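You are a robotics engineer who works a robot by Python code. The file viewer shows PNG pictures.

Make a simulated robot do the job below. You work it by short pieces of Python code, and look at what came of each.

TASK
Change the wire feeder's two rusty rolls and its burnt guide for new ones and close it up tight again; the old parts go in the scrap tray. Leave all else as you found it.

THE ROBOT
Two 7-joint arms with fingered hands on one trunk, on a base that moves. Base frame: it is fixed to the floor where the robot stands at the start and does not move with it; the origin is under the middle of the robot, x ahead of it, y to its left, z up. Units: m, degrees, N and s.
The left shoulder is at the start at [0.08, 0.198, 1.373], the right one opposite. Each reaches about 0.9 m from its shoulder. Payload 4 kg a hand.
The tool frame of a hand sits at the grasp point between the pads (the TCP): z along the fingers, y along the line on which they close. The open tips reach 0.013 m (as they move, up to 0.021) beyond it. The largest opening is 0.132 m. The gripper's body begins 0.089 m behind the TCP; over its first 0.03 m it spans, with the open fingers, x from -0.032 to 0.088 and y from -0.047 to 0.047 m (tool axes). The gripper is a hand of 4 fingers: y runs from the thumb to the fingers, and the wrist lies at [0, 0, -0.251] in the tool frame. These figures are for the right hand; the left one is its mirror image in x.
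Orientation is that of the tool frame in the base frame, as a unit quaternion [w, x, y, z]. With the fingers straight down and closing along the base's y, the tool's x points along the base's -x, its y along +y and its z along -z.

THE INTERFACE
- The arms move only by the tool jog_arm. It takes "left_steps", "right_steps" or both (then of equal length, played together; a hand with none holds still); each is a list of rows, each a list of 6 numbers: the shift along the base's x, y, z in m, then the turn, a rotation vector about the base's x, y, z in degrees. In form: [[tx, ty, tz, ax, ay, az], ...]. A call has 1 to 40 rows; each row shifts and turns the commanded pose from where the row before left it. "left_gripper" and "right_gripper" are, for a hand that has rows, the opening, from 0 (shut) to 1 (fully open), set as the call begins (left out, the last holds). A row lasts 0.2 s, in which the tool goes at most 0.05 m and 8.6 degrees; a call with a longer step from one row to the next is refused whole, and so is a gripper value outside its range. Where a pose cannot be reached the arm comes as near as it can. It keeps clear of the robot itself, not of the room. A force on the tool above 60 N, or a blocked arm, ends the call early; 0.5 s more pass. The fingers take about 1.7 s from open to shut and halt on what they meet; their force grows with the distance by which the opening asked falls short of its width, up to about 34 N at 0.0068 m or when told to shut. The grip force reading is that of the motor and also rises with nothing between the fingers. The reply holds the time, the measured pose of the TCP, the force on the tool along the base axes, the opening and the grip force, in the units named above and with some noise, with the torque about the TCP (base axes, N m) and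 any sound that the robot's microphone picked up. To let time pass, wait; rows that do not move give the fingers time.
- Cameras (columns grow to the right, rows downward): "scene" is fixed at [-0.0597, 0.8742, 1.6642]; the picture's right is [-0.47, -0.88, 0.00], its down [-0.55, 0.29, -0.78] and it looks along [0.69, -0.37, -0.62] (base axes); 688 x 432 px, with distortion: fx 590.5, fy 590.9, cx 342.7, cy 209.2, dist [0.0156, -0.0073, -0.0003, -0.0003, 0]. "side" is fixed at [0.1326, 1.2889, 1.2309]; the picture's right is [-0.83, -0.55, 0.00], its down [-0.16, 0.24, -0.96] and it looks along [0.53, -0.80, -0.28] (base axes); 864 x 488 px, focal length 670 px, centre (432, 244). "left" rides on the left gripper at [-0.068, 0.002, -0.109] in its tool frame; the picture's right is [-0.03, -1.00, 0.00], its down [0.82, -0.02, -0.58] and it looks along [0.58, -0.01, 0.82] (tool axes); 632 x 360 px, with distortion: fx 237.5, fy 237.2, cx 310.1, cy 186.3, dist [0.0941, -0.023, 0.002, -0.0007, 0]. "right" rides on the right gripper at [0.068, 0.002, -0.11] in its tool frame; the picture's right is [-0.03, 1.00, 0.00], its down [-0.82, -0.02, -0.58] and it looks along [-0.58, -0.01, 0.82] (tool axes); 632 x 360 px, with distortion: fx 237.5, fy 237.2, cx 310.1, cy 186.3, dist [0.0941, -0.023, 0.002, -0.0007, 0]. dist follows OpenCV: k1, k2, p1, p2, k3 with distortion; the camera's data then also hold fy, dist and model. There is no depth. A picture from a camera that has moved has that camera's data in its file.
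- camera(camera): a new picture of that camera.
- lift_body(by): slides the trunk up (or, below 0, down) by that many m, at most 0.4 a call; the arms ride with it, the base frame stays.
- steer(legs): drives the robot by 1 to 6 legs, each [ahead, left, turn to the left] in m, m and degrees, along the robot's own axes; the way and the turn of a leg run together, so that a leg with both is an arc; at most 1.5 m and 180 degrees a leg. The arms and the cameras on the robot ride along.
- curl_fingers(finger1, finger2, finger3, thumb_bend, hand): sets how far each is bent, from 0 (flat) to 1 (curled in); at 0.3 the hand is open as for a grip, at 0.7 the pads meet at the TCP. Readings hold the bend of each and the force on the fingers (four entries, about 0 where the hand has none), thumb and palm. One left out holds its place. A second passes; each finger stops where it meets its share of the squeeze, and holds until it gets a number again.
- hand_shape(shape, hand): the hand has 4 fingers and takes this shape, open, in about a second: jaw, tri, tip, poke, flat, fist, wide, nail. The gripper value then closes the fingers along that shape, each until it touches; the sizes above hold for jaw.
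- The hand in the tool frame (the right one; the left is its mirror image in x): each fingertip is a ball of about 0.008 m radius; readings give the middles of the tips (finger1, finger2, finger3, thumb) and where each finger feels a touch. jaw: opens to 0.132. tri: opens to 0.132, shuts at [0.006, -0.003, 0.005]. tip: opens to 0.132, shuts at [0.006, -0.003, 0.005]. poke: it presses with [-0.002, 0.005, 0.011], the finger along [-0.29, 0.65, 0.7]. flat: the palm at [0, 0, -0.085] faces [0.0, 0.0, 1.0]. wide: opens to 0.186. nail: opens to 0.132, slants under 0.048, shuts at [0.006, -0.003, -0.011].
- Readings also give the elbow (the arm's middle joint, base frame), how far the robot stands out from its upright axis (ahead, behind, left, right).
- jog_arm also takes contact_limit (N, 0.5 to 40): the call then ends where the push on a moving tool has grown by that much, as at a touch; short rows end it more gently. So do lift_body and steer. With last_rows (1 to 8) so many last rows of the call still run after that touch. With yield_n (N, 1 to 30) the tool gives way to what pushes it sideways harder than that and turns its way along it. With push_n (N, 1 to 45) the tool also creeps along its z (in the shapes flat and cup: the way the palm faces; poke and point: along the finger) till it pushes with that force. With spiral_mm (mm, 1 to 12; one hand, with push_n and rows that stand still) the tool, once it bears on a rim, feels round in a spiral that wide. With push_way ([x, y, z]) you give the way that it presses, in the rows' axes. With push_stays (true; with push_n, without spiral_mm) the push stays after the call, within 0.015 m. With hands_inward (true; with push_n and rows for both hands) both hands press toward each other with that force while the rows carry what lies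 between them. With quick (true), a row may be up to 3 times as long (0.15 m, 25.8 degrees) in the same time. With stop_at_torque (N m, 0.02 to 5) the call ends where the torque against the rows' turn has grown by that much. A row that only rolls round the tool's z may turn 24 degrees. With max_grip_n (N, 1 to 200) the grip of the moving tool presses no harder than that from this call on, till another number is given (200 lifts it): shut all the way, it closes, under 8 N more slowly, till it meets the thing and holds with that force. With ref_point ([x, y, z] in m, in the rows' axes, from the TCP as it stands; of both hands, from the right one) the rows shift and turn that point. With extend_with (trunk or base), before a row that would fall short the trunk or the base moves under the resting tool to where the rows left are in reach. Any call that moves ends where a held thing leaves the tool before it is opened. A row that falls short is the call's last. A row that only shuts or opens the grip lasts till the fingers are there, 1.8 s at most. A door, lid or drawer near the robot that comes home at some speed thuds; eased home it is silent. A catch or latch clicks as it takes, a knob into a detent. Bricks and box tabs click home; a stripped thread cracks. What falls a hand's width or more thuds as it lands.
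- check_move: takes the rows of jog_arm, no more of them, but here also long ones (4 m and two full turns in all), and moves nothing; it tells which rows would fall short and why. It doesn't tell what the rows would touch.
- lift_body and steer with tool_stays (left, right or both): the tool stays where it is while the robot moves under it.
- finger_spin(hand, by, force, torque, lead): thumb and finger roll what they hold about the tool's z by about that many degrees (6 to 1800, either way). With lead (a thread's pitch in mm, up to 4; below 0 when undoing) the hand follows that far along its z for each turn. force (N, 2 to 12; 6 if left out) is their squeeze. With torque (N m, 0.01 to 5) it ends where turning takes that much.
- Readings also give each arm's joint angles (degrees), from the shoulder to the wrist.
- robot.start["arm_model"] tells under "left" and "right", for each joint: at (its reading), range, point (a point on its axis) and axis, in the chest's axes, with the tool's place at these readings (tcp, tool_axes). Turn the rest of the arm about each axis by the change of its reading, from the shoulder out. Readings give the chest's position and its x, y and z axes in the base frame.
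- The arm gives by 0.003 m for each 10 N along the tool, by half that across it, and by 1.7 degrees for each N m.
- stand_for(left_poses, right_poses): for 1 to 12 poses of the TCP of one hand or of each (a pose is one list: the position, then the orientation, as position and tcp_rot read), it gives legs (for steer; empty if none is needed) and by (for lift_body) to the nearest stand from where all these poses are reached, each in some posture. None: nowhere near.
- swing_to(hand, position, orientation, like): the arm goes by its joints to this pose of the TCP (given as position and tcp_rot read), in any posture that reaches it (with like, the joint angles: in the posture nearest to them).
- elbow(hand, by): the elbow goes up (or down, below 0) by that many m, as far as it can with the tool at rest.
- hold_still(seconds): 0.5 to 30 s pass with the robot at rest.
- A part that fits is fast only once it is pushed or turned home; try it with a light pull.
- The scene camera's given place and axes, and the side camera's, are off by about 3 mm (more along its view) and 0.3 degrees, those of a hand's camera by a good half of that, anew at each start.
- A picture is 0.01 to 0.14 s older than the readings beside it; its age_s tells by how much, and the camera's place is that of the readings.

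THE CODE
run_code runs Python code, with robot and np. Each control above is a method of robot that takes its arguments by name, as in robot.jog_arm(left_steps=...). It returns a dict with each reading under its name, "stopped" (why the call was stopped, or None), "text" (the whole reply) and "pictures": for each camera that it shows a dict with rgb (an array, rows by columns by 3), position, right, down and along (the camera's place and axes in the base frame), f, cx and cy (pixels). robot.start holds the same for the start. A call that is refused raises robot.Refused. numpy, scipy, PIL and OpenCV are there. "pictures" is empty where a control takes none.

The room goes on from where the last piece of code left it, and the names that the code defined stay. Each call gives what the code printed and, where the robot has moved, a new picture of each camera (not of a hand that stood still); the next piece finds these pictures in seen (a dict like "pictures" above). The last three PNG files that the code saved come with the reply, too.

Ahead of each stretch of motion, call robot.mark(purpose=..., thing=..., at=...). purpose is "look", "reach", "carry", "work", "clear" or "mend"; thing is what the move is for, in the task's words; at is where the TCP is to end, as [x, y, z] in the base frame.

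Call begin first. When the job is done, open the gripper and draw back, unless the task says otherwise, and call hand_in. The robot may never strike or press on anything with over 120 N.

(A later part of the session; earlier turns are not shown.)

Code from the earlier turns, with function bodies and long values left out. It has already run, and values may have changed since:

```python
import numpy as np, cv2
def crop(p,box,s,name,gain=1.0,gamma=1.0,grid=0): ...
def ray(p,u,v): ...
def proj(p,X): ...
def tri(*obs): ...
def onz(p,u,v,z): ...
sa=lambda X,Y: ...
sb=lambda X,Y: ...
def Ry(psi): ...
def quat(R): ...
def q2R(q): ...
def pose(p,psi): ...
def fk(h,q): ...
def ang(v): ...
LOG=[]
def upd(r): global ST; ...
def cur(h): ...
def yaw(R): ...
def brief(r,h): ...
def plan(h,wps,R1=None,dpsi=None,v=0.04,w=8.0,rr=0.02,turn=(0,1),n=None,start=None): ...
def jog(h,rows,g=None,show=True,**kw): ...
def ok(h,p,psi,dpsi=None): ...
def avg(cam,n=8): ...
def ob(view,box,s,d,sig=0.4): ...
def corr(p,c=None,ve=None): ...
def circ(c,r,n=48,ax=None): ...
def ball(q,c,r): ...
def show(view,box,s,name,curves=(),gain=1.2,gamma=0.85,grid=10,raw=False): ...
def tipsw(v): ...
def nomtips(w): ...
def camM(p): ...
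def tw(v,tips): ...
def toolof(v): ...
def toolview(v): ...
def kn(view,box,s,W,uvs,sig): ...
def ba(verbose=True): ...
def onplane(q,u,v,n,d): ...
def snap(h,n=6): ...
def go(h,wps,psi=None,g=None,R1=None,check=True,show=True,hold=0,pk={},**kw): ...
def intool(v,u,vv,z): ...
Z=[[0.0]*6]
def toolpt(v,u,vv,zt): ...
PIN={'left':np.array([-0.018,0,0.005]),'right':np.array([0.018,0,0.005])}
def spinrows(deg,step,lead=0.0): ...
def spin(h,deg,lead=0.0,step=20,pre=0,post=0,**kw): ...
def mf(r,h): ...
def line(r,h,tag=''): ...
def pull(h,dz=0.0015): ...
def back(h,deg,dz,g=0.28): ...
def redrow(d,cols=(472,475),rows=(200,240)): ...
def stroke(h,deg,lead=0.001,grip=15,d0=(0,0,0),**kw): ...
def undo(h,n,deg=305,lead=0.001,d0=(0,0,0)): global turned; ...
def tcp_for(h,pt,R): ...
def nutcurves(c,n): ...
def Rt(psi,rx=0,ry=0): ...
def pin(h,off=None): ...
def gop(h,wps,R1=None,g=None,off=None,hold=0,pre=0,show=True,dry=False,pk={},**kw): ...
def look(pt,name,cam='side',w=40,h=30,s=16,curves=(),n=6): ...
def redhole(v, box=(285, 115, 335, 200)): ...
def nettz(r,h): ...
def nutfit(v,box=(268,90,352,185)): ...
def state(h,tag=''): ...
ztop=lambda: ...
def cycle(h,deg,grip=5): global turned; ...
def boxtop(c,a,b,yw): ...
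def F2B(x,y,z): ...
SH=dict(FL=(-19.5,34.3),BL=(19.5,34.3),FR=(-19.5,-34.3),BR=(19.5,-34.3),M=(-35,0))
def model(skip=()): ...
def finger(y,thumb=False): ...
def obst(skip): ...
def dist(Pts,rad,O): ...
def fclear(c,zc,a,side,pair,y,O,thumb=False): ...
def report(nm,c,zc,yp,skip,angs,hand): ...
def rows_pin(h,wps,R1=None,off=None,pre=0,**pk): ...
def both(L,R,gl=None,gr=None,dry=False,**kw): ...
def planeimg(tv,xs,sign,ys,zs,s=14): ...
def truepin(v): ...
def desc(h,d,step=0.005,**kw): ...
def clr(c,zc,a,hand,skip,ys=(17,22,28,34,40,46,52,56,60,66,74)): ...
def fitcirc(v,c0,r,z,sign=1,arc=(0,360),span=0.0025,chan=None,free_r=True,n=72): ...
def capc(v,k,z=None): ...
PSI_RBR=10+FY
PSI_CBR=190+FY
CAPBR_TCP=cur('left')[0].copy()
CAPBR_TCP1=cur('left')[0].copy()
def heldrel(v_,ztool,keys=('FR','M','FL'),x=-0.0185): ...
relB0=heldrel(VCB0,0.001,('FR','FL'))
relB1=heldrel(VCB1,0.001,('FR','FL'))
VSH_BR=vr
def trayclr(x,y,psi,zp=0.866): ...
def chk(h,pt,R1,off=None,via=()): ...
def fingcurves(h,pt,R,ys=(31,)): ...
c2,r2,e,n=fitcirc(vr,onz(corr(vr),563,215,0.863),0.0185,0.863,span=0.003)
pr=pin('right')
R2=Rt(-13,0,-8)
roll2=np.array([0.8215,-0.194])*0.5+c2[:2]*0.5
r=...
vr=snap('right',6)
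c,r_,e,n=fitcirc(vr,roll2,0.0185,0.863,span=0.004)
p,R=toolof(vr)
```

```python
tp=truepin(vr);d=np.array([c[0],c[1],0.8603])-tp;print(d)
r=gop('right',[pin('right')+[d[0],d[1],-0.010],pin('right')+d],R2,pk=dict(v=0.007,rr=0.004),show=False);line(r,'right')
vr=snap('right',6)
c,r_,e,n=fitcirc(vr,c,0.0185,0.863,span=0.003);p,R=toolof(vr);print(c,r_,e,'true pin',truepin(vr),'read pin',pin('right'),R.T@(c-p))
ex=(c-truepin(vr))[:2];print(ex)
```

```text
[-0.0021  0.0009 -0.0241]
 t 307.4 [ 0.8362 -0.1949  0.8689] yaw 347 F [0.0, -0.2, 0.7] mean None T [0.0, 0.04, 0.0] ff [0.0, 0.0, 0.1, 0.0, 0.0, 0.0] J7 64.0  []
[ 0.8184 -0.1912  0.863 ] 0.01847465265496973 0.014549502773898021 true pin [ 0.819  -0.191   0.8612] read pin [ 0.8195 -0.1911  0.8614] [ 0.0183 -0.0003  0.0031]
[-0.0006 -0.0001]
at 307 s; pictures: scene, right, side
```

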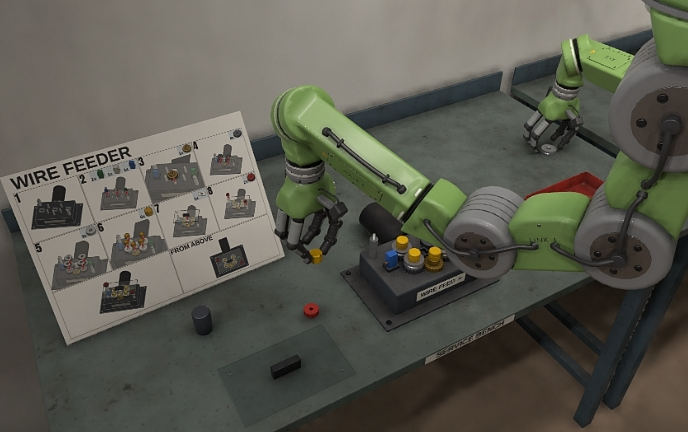

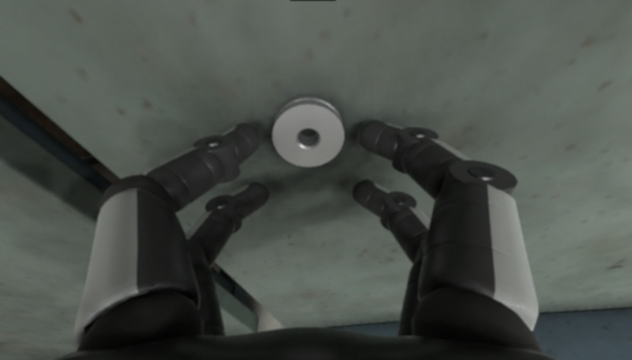

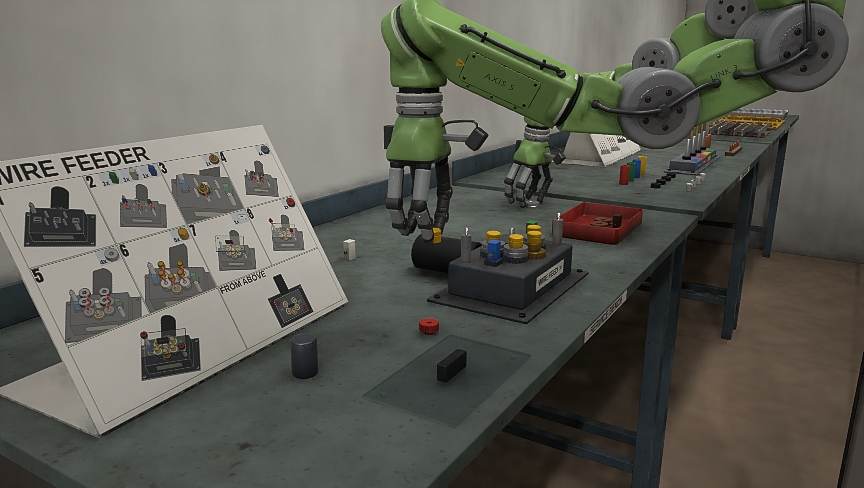

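```python
r=jog('right',[[-0.0005,0,-0.001,0,0,0]],show=False)
r=jog('right',Z,g=0.16,max_grip_n=4)
vr=snap('right',6)
c,r_,e,n=fitcirc(vr,c,0.0185,0.863,span=0.003);p,R=toolof(vr);print(c,r_,e,R.T@(c-p),truepin(vr))
ROLL2_TOP=R.T@(c-p);ROLL2_OFF=R.T@(c-[0,0,0.012]-p);ROLL2_N=R.T@np.array([0,0,1.]);print(ROLL2_OFF,ROLL2_N)
show(vr,(220,70,400,200),8,'r.png',[],1.1,0.9,10)
```

```text
right t 309.0 p [ 0.8351 -0.1958  0.8675] yaw 347.2 z [ 0.137 -0.031 -0.99 ] F [0.3, -1.5, -0.3] T [0.0, 0.03, 0.0] w 0.0321 gf 4.7 stop None
   ff [4.4, 0.0, 0.0, 0.1, 4.8, 0.1] tips [[0.0175, 0.0245, 0.005], [-0.0179, 0.0162, 0.0035], [-0.0181, -0.0165, 0.003], [0.0183, -0.0239, 0.0057]] J [13.1, 52.2, -7.8, 37.3, 154.7, 87.3, 64.0]
   > left_mean force: [-0.21, -0.1, 0.23]
   > left_touch: [[-0.0196, 0.0111, 0.007], -, -, [-0.0186, -0.0098, 0.0075]]
   > right_mean force: [0.06, -0.06, 0.39]
   > right_touch: [[0.0188, 0.0189, 0.0046], -, -, [0.0174, -0.0184, 0.0051]]
   > right joints allow a turn about the tool's z of: [100.0, -240.0]
[ 0.8178 -0.1899  0.863 ] 0.018377618234215107 0.031118896348554526 [0.0176 0.0003 0.0013] [ 0.8179 -0.1902  0.8592]
[0.0193 0.0003 0.0131] [-0.1394  0.0022 -0.9902]
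at 309 s; pictures: scene, right, side, r.png
```

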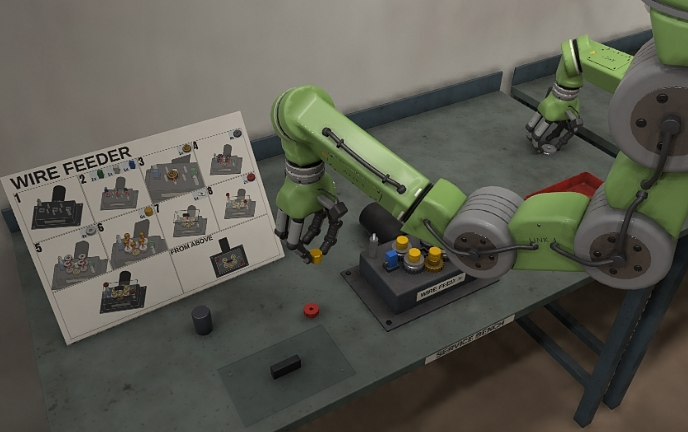

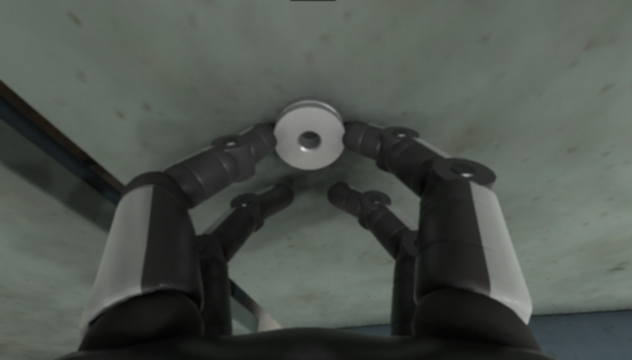

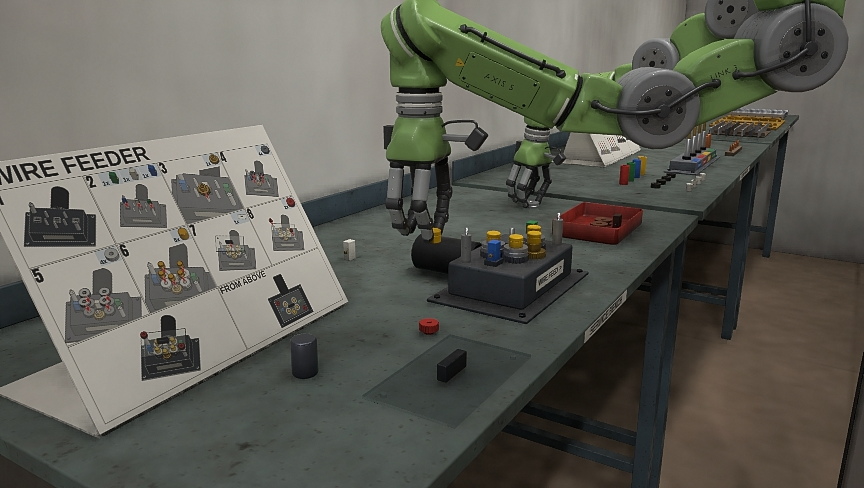

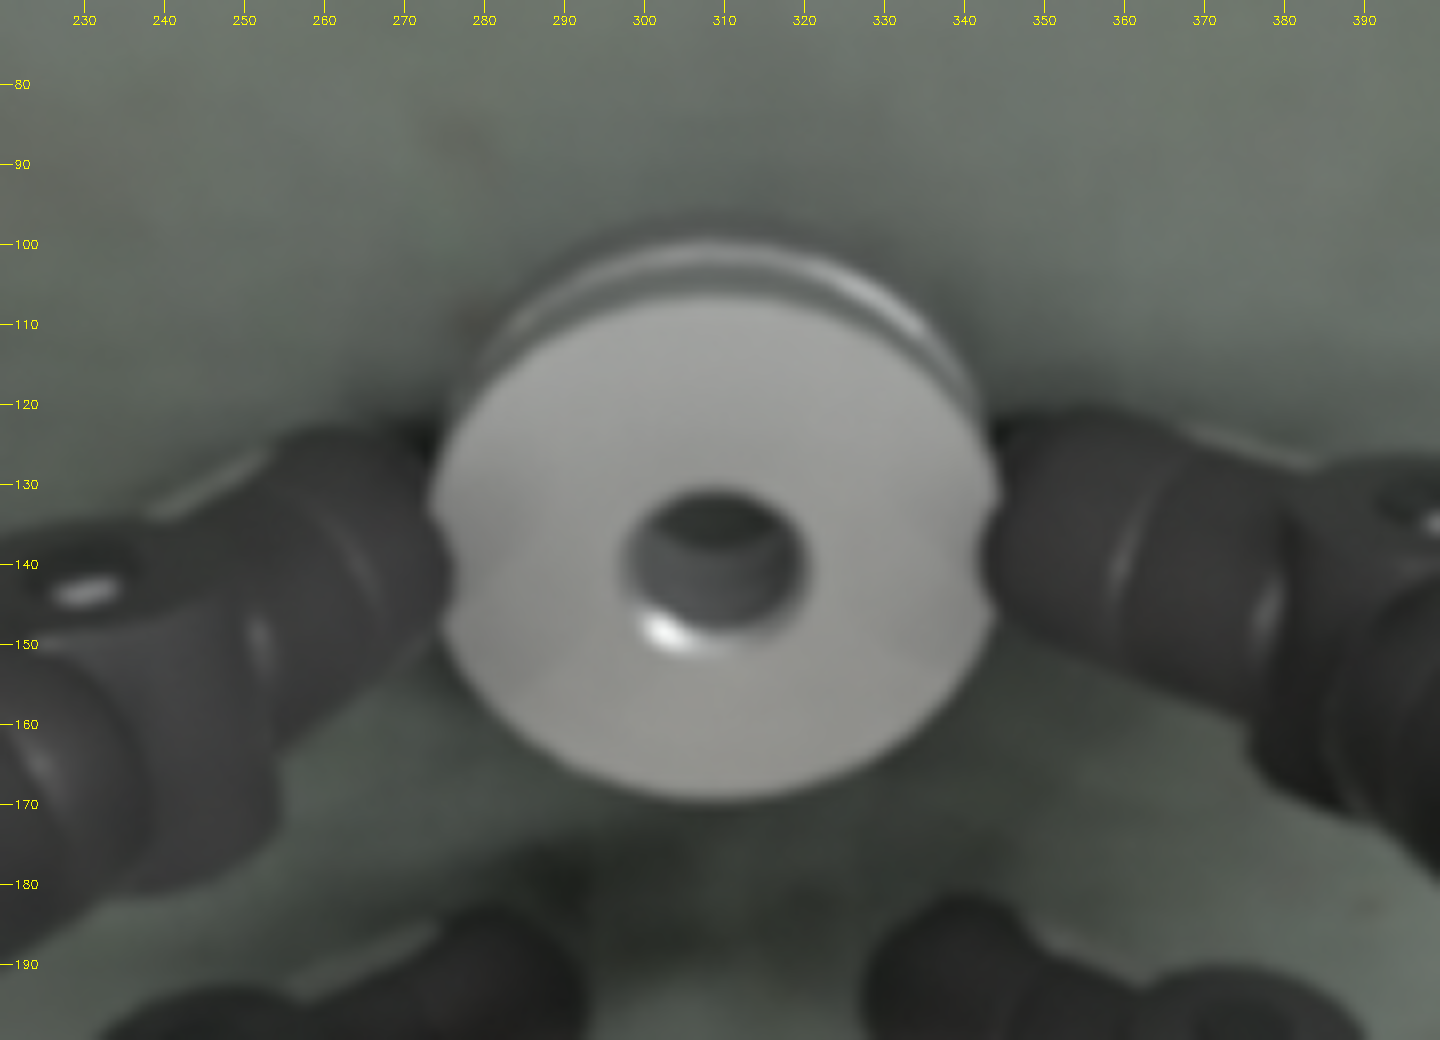

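```python
pr=pin('right',ROLL2_OFF);R3=Rt(PSI_RBR,0,-8);shBR=np.array([0.6163,0.3168])
robot.mark(purpose='carry',thing='second new roll',at=[0.634,0.32,0.967])
r=gop('right',[[pr[0]-0.002,pr[1],0.90],[0.67,0.15,0.975],[shBR[0],shBR[1],0.975],[shBR[0],shBR[1],0.950]],R3,off=ROLL2_OFF,pk=dict(v=0.032,rr=0.025,turn=(0.1,0.85)))
vr=snap('right',8)
ref=np.array([capc(VSH_BR,k)[0][:2] for k in('FR','M','FL')]);now=np.array([capc(vr,k)[0][:2] for k in('FR','M','FL')]);print((now-ref).round(4),[round(capc(vr,k)[1],4) for k in('FR','M','FL')],[round(capc(VSH_BR,k)[1],4) for k in('FR','M','FL')])
p,R=toolof(vr);zt=p+R@ROLL2_TOP
for dz in(0,-0.0007):
    c,r_,e,n=fitcirc(vr,zt,0.0185,zt[2]+dz,span=0.002);print(c,r_,e,n,R.T@(c-p))
show(vr,(220,20,420,200),7,'r.png',[circ(c,r_)],1.1,0.9,10)
d=look(F2B(*SH['BR'],0.945),'sd.png','side',30,22,22,n=10)
```

```text
right t 314.5 p [0.6335 0.3217 0.9655] yaw 11.2 z [ 0.133  0.031 -0.991] F [-0.8, 0.3, -0.1] T [-0.01, -0.01, 0.03] w 0.0295 gf 3.8 stop None
   ff [4.3, 0.0, 0.0, 0.1, 4.4, 0.0] tips [[0.0175, 0.0245, 0.005], [-0.0177, 0.016, 0.0027], [-0.0179, -0.0167, 0.0029], [0.0183, -0.0239, 0.0057]] J [-46.0, 29.5, 10.0, 72.5, 126.5, 133.0, 74.4]
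   > left_touch: [[-0.0188, 0.0109, 0.0069], -, -, [-0.0189, -0.0099, 0.007]]
   > right_touch: [[0.0193, 0.0191, 0.0047], -, -, [0.0181, -0.0187, 0.0051]]
   > right joints allow a turn about the tool's z of: [100.0, -250.0]
[[-0.0005  0.0007]
 [-0.0004  0.0011]
 [-0.0003  0.0014]] [np.float64(0.0107), np.float64(0.0109), np.float64(0.011)] [np.float64(0.0104), np.float64(0.0108), np.float64(0.0108)]
[0.6147 0.3189 0.9635] 0.018001114716146068 0.08292370311246099 70 [0.0179 0.0007 0.0012]
[0.6151 0.319  0.9628] 0.018124025703578968 0.08188229763113168 70 [0.0176 0.0007 0.002 ]
at 315 s; pictures: scene, right, side, r.png, sd.png
```

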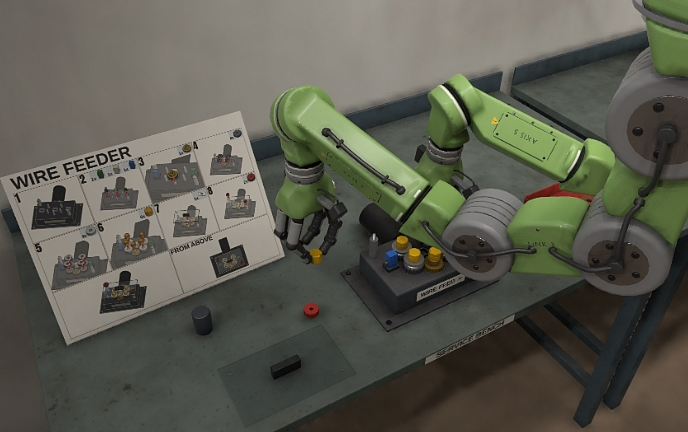

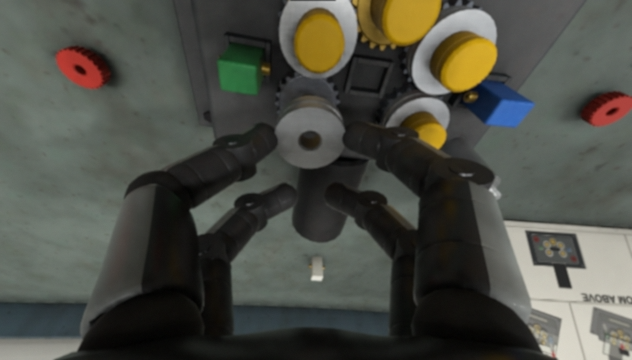

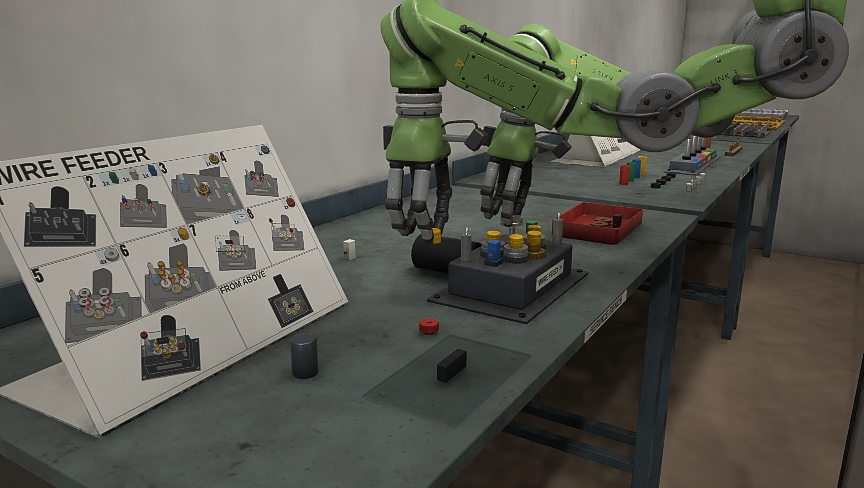

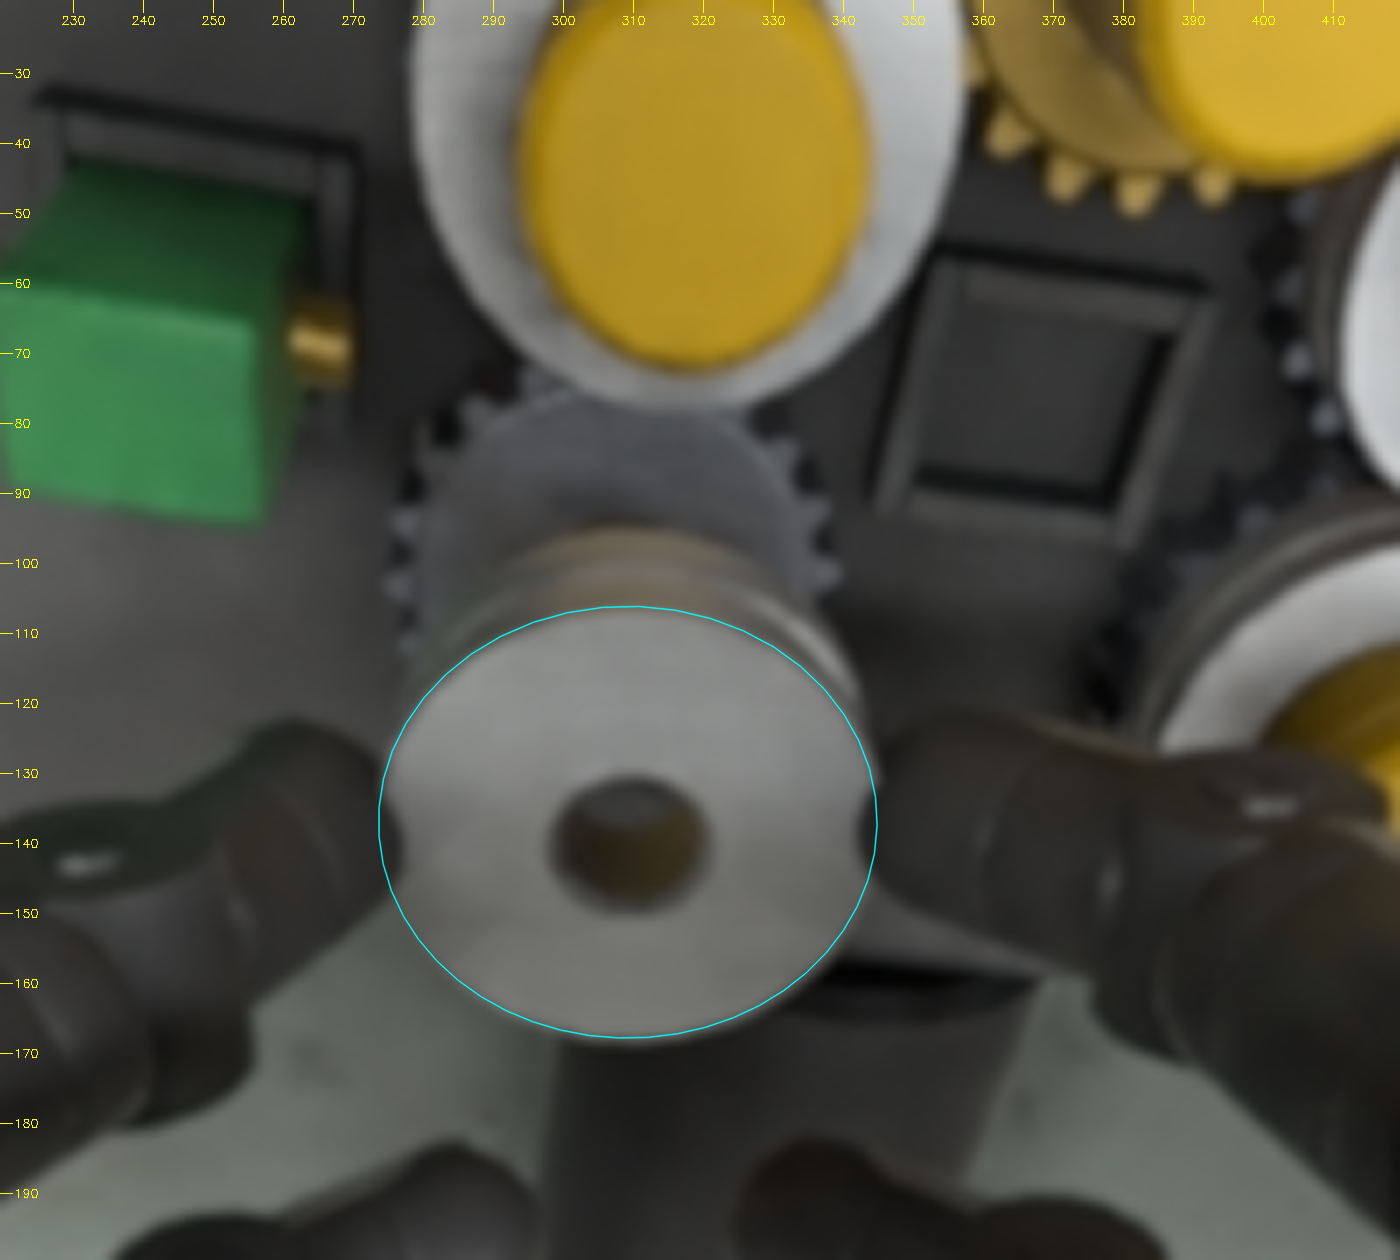

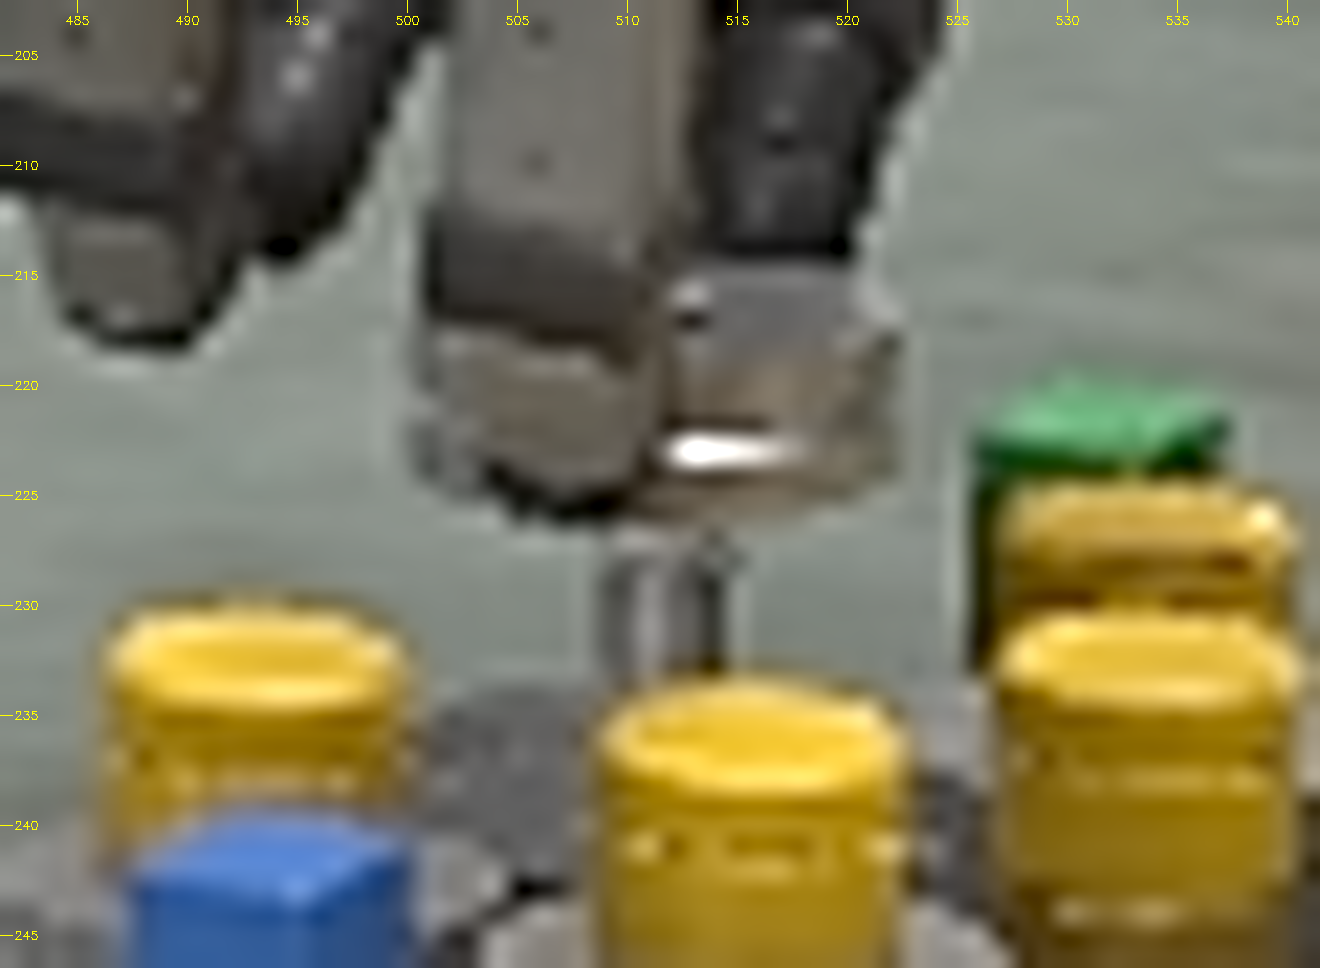

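```python
robot.mark(purpose='carry',thing='second new roll',at=[0.6335,0.3205,0.936])
r=jog('right',[[0,-0.0012,-0.002,0,0,0]]+[[0,0,-0.003,0,0,0]]*3+[[0,0,-0.004,0,0,0]]*4+[[0,0,-0.002,0,0,0]]+[[0,0,-0.001,0,0,0]],contact_limit=3)
vr=snap('right',6)
show(vr,(220,70,400,200),8,'r.png',[],1.3,0.9,10)
d=look(F2B(*SH['BR'],0.935),'sd.png','side',30,22,22,n=10)
```

```text
right t 317.3 p [0.632  0.3202 0.9371] yaw 11.2 z [ 0.133  0.031 -0.991] F [-1.0, 0.3, 0.7] T [-0.02, 0.02, -0.02] w 0.0295 gf 4.2 stop stopped in row 10 (right hand): the force on the tool changed by as much as was asked; the commanded pose now lies on the row's line, as far along as the tool got
   ff [5.0, 0.0, 0.1, 0.0, 4.7, 0.0] tips [[0.0175, 0.0245, 0.005], [-0.0177, 0.016, 0.0027], [-0.0179, -0.0167, 0.0029], [0.0183, -0.0239, 0.0057]] J [-45.8, 29.5, 7.1, 71.3, 131.0, 126.2, 79.0]
   > left_touch: [[-0.019, 0.012, 0.007], -, -, [-0.0189, -0.0094, 0.0069]]
   > right_touch: [[0.0185, 0.0191, 0.0048], -, -, [0.0181, -0.0187, 0.0048]]
   > right joints allow a turn about the tool's z of: [90.0, -260.0]
   > stopped in row 10 (right hand): the force on the tool changed by as much as was asked; the commanded pose now lies on the row's line, as far along as the tool got
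at 317 s; pictures: scene, right, side, r.png, sd.png
```

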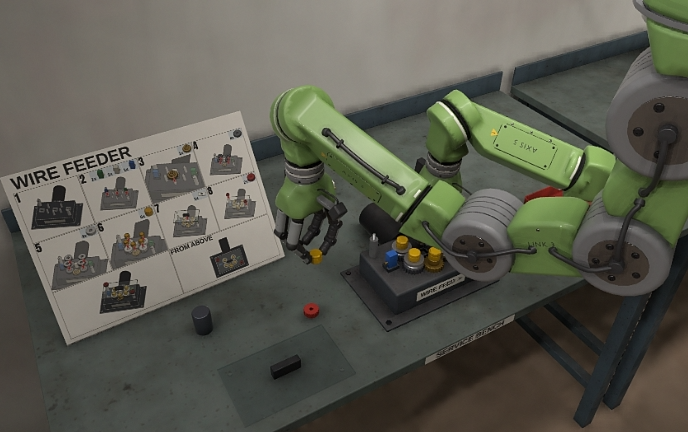

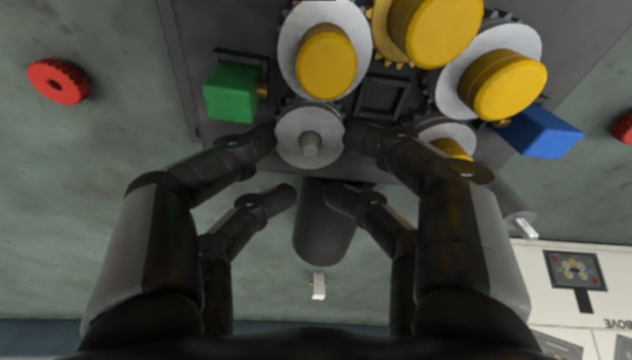

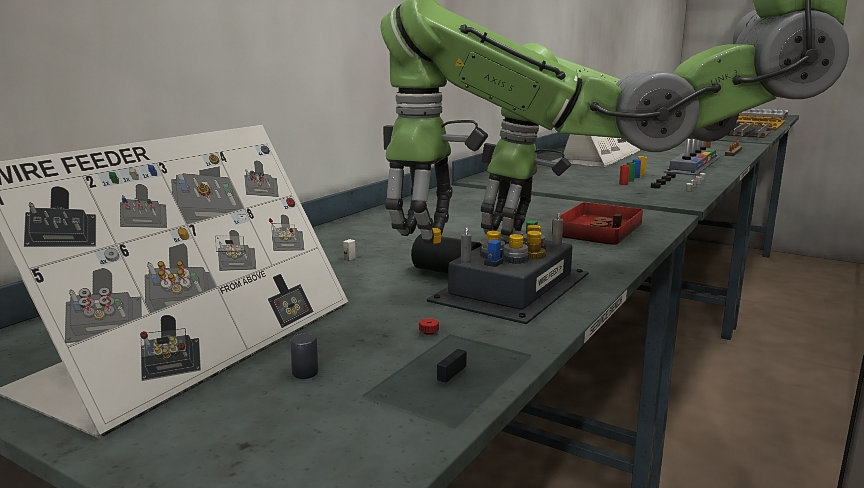

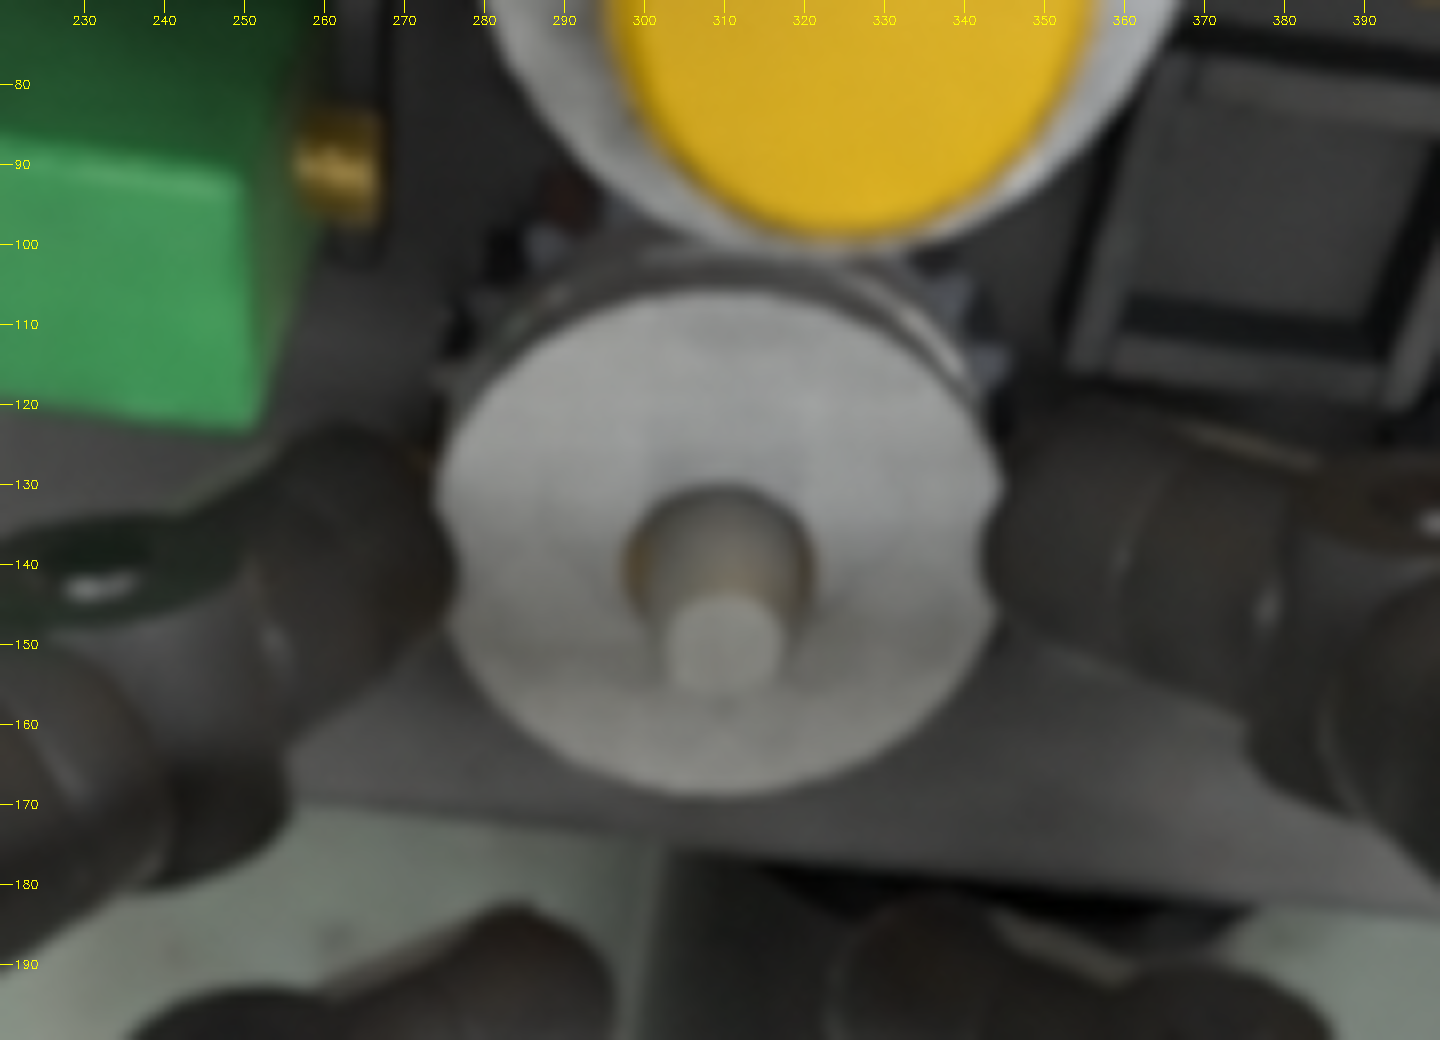

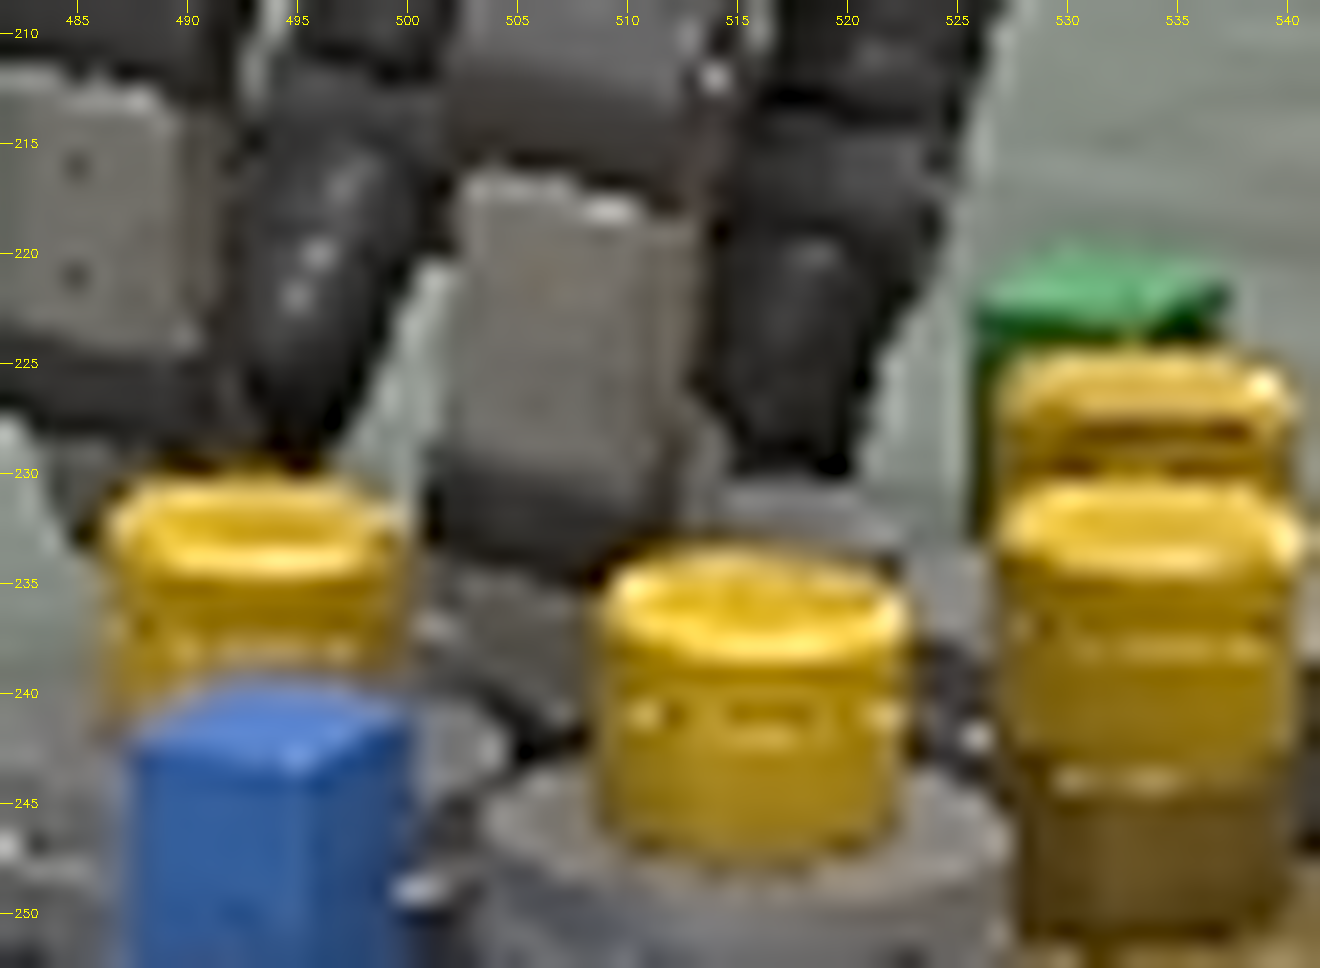

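```python
robot.mark(purpose='clear',thing='second new roll',at=[0.65,0.07,0.98])
r=jog('right',Z,g=0.33,show=False);line(r,'right');print(r['right_fingertips'])
pr=pin('right');pl=pin('left')
R_=rows_pin('right',[[pr[0],pr[1],0.982],[0.635,0.06,0.97]],Ry(PSI_RBR),v=0.035,rr=0.015,turn=(0.2,1))
tl=CAPBR_TCP1+Ry(PSI_CBR)@PIN['left']+[0.0008,0,0];print(tl)
L_=rows_pin('left',[[tl[0],tl[1]+0.01,0.988],tl],Ry(PSI_CBR),v=0.03,rr=0.02,pre=4)
n=max(len(L_),len(R_))
Pl=cur('left')[0]+np.cumsum(np.array(L_+Z*(n-len(L_)))[:,:3],0);Pr=cur('right')[0]+np.cumsum(np.array(R_+Z*(n-len(R_)))[:,:3],0)
print(np.linalg.norm(Pl-Pr,axis=1).round(3))
robot.mark(purpose='carry',thing='cap of the back-right roll',at=CAPBR_TCP1.tolist())
r=both(L_,R_)
vl=snap('left',8)
rel=heldrel(vl,0.001,('FR','FL'));print(relB0-rel,relB1-rel)
show(vl,(240,70,380,180),10,'l.png',[],1.2,0.85,10)
d=look(F2B(*SH['BR'],0.945),'sd.png','side',30,22,22,n=10)
print([ (l['time'],[x for x in l['text'].split('\n') if 'rolled' in x or 'stroke' in x]) for l in LOG if 'rolled' in l['text'] or 'stroke' in l['text']])
```

```text
t 318.8 [0.6326 0.3192 0.937 ] yaw 11 F [0.3, -0.5, 0.7] mean [-0.18, 0.09, 0.27] T [-0.01, 0.01, 0.01] ff [0.0, 0.0, 0.0, 0.0, 0.0, 0.0] J7 78.9  []
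[[0.0184, 0.0305, 0.0057], [-0.018, 0.0287, 0.0049], [-0.0176, -0.0285, 0.0057], [0.018, -0.0305, 0.0045]]
[0.6164 0.317  0.9646]
[0.256 0.252 0.26  0.292 0.318 0.333 0.338 0.342 0.346 0.351 0.342 0.322
 0.294 0.268 0.26  0.258]
L t 323.2 [0.633  0.3197 0.9698] yaw 191 F [0.0, -0.3, -0.2] mean None T [0.02, -0.02, 0.0] ff [5.5, 0.1, 0.0, 0.1, 5.6, 0.0] J7 38.5  []
R t 323.2 [0.6539 0.064  0.9756] yaw 11 F [-0.7, 0.3, -0.7] mean None T [-0.01, -0.01, 0.0] ff [0.0, 0.0, 0.1, 0.0, 0.1, 0.1] J7 23.5  []
[[0.5768, 0.3165], [0.5752, 0.3841]] held [0.6144 0.3156 0.9684] 0.01061 rel [ 0.0384 -0.0347] [-0.0189  0.001   0.001 ]
[0.0009 0.0014] [0.0006 0.0012]
[]
at 323 s; pictures: scene, right, left, side, l.png, sd.png
```

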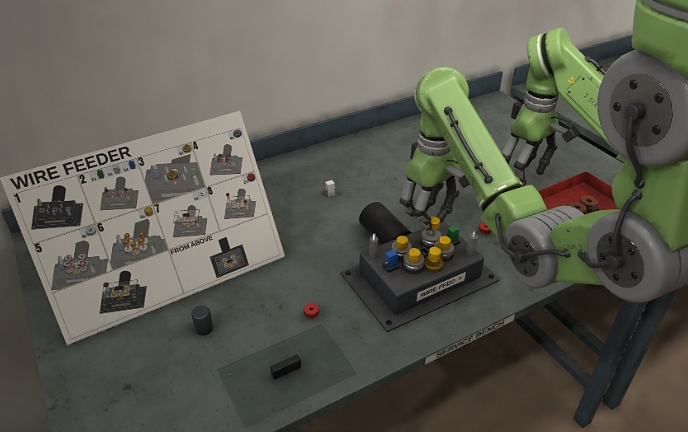

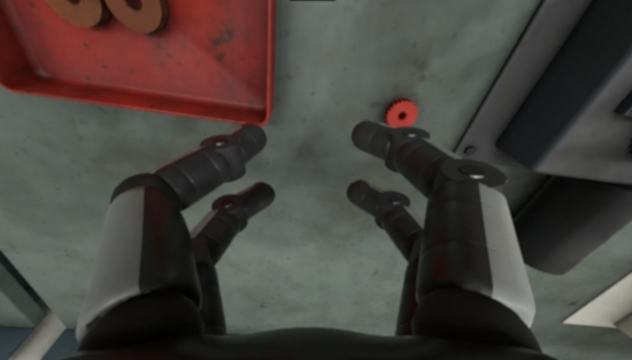

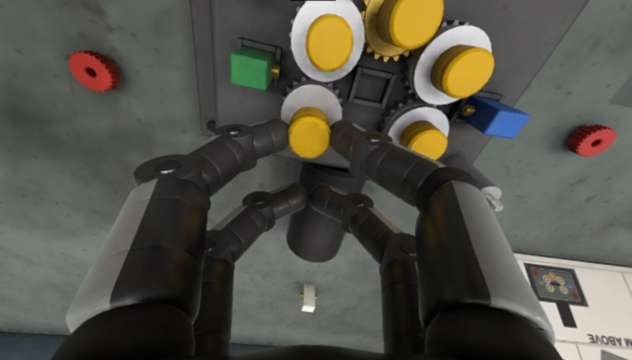

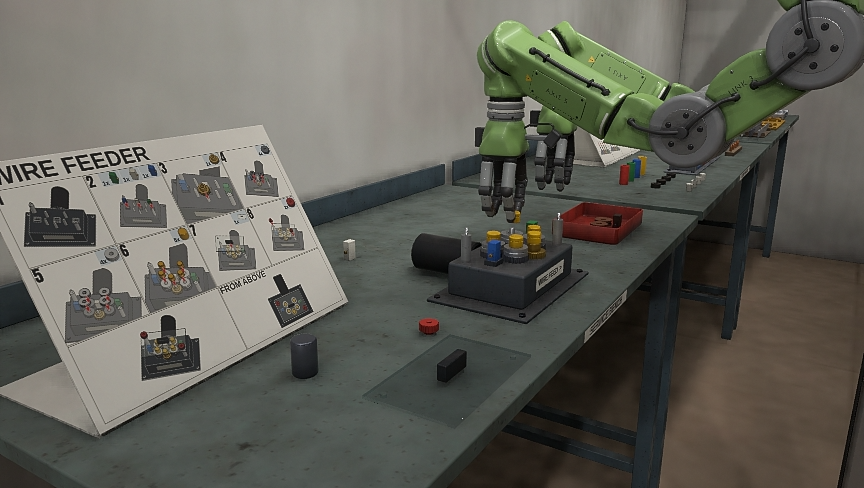

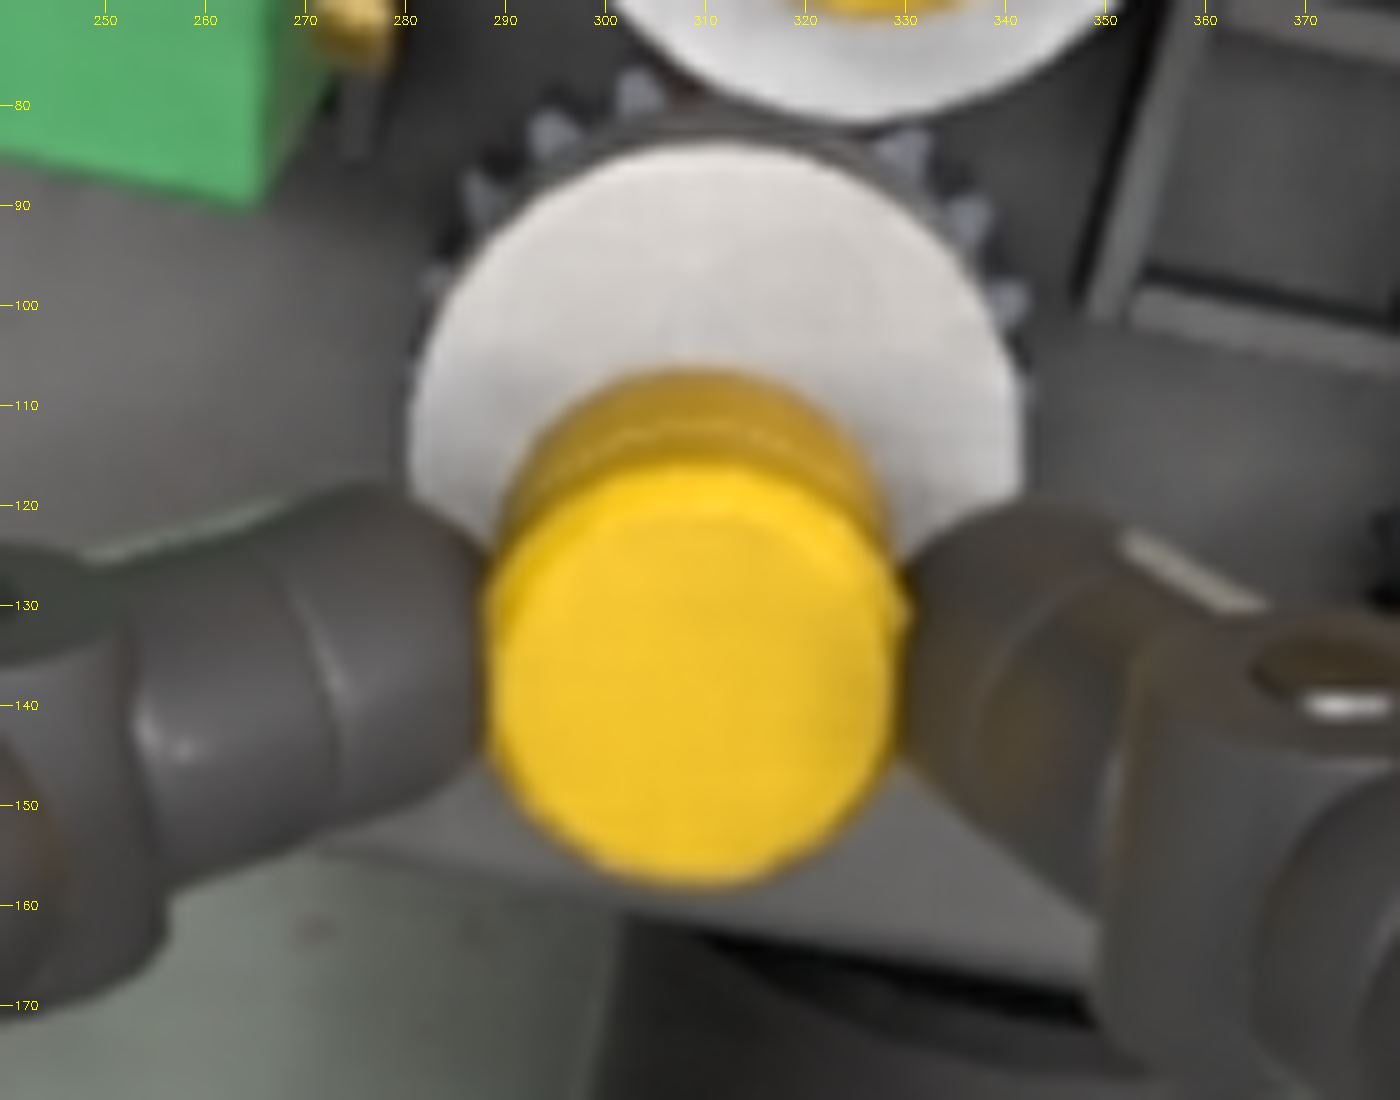

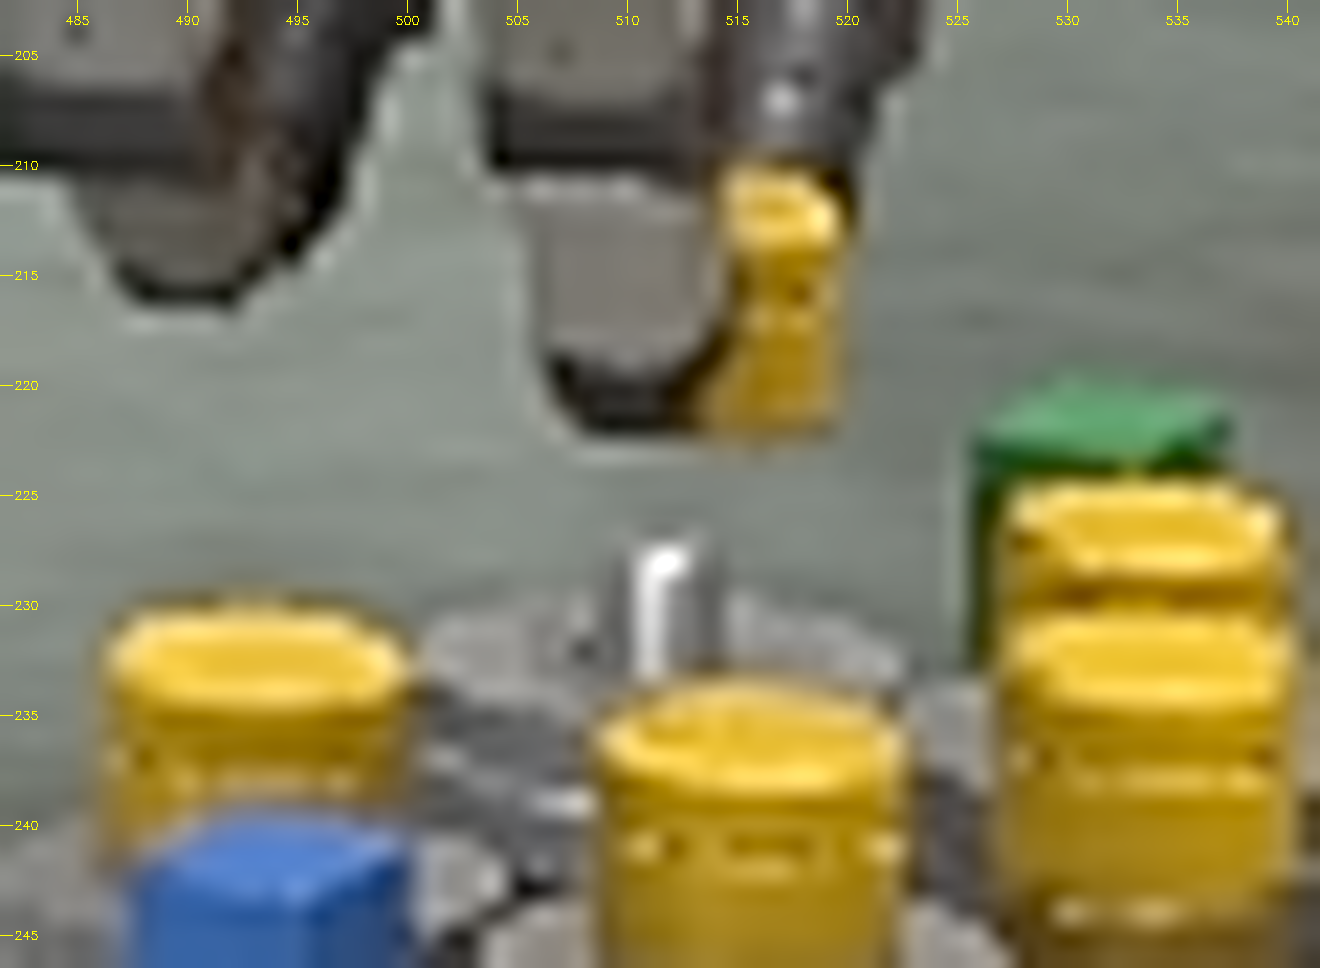

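```python
robot.mark(purpose='carry',thing='cap of the back-right roll',at=CAPBR_TCP.tolist())
r=jog('left',[[0.0012,0.0015,-0.003,0,0,0]]+[[0,0,-0.004,0,0,0]]*3+[[0,0,-0.002,0,0,0]]*2,contact_limit=3)
if r['stopped'] is None:
    robot.mark(purpose='work',thing='cap of the back-right roll',at=(CAPBR_TCP-[0,0,0.001]).tolist())
    r=jog('left',[[0,0,-0.0005,0,0,0]]*2+[[0,0,-0.001,0,0,0]]*6,g=0.05,max_grip_n=14,contact_limit=14)
vl=snap('left',6)
show(vl,(240,70,380,180),10,'l.png',[],1.2,0.85,10)
d=look(F2B(*SH['BR'],0.94),'sd.png','side',30,22,22,n=10)
```

```text
left t 324.9 p [0.6341 0.321  0.9502] yaw 191.5 z [-0.002 -0.    -1.   ] F [-0.1, 1.4, -0.4] T [-0.02, 0.02, 0.0] w 0.0116 gf 4.1 stop None
   ff [5.0, 0.0, 0.0, 0.1, 5.8, 0.0] tips [[-0.018, 0.0173, 0.0058], [0.0186, 0.0078, 0.0027], [0.0178, -0.0066, 0.0024], [-0.0193, -0.016, 0.0059]] J [-2.5, -9.4, 44.8, 78.1, 118.3, 149.9, 42.3]
   > left_touch: [[-0.0186, 0.0116, 0.0069], -, -, [-0.0178, -0.01, 0.0065]]
   > left joints allow a turn about the tool's z of: [230.0, -140.0]
left t 327.1 p [0.6351 0.3212 0.9486] yaw 191.5 z [-0.004 -0.    -1.   ] F [-2.0, 0.8, 10.9] T [-0.04, 0.24, -0.05] w 0.0119 gf 14.3 stop None
   ff [16.1, 0.0, 0.0, 0.0, 18.3, 0.0] tips [[-0.0181, 0.0158, 0.0064], [0.018, 0.0063, 0.0015], [0.0176, -0.005, 0.0018], [-0.0191, -0.0153, 0.0062]] J [-2.4, -8.6, 43.6, 78.0, 119.0, 149.0, 42.8]
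   > left_touch: [[-0.0183, 0.0108, 0.0055], -, -, [-0.0194, -0.0117, 0.006]]
   > left joints allow a turn about the tool's z of: [230.0, -140.0]
   > heard: snap
at 327 s; pictures: scene, left, side, l.png, sd.png
```

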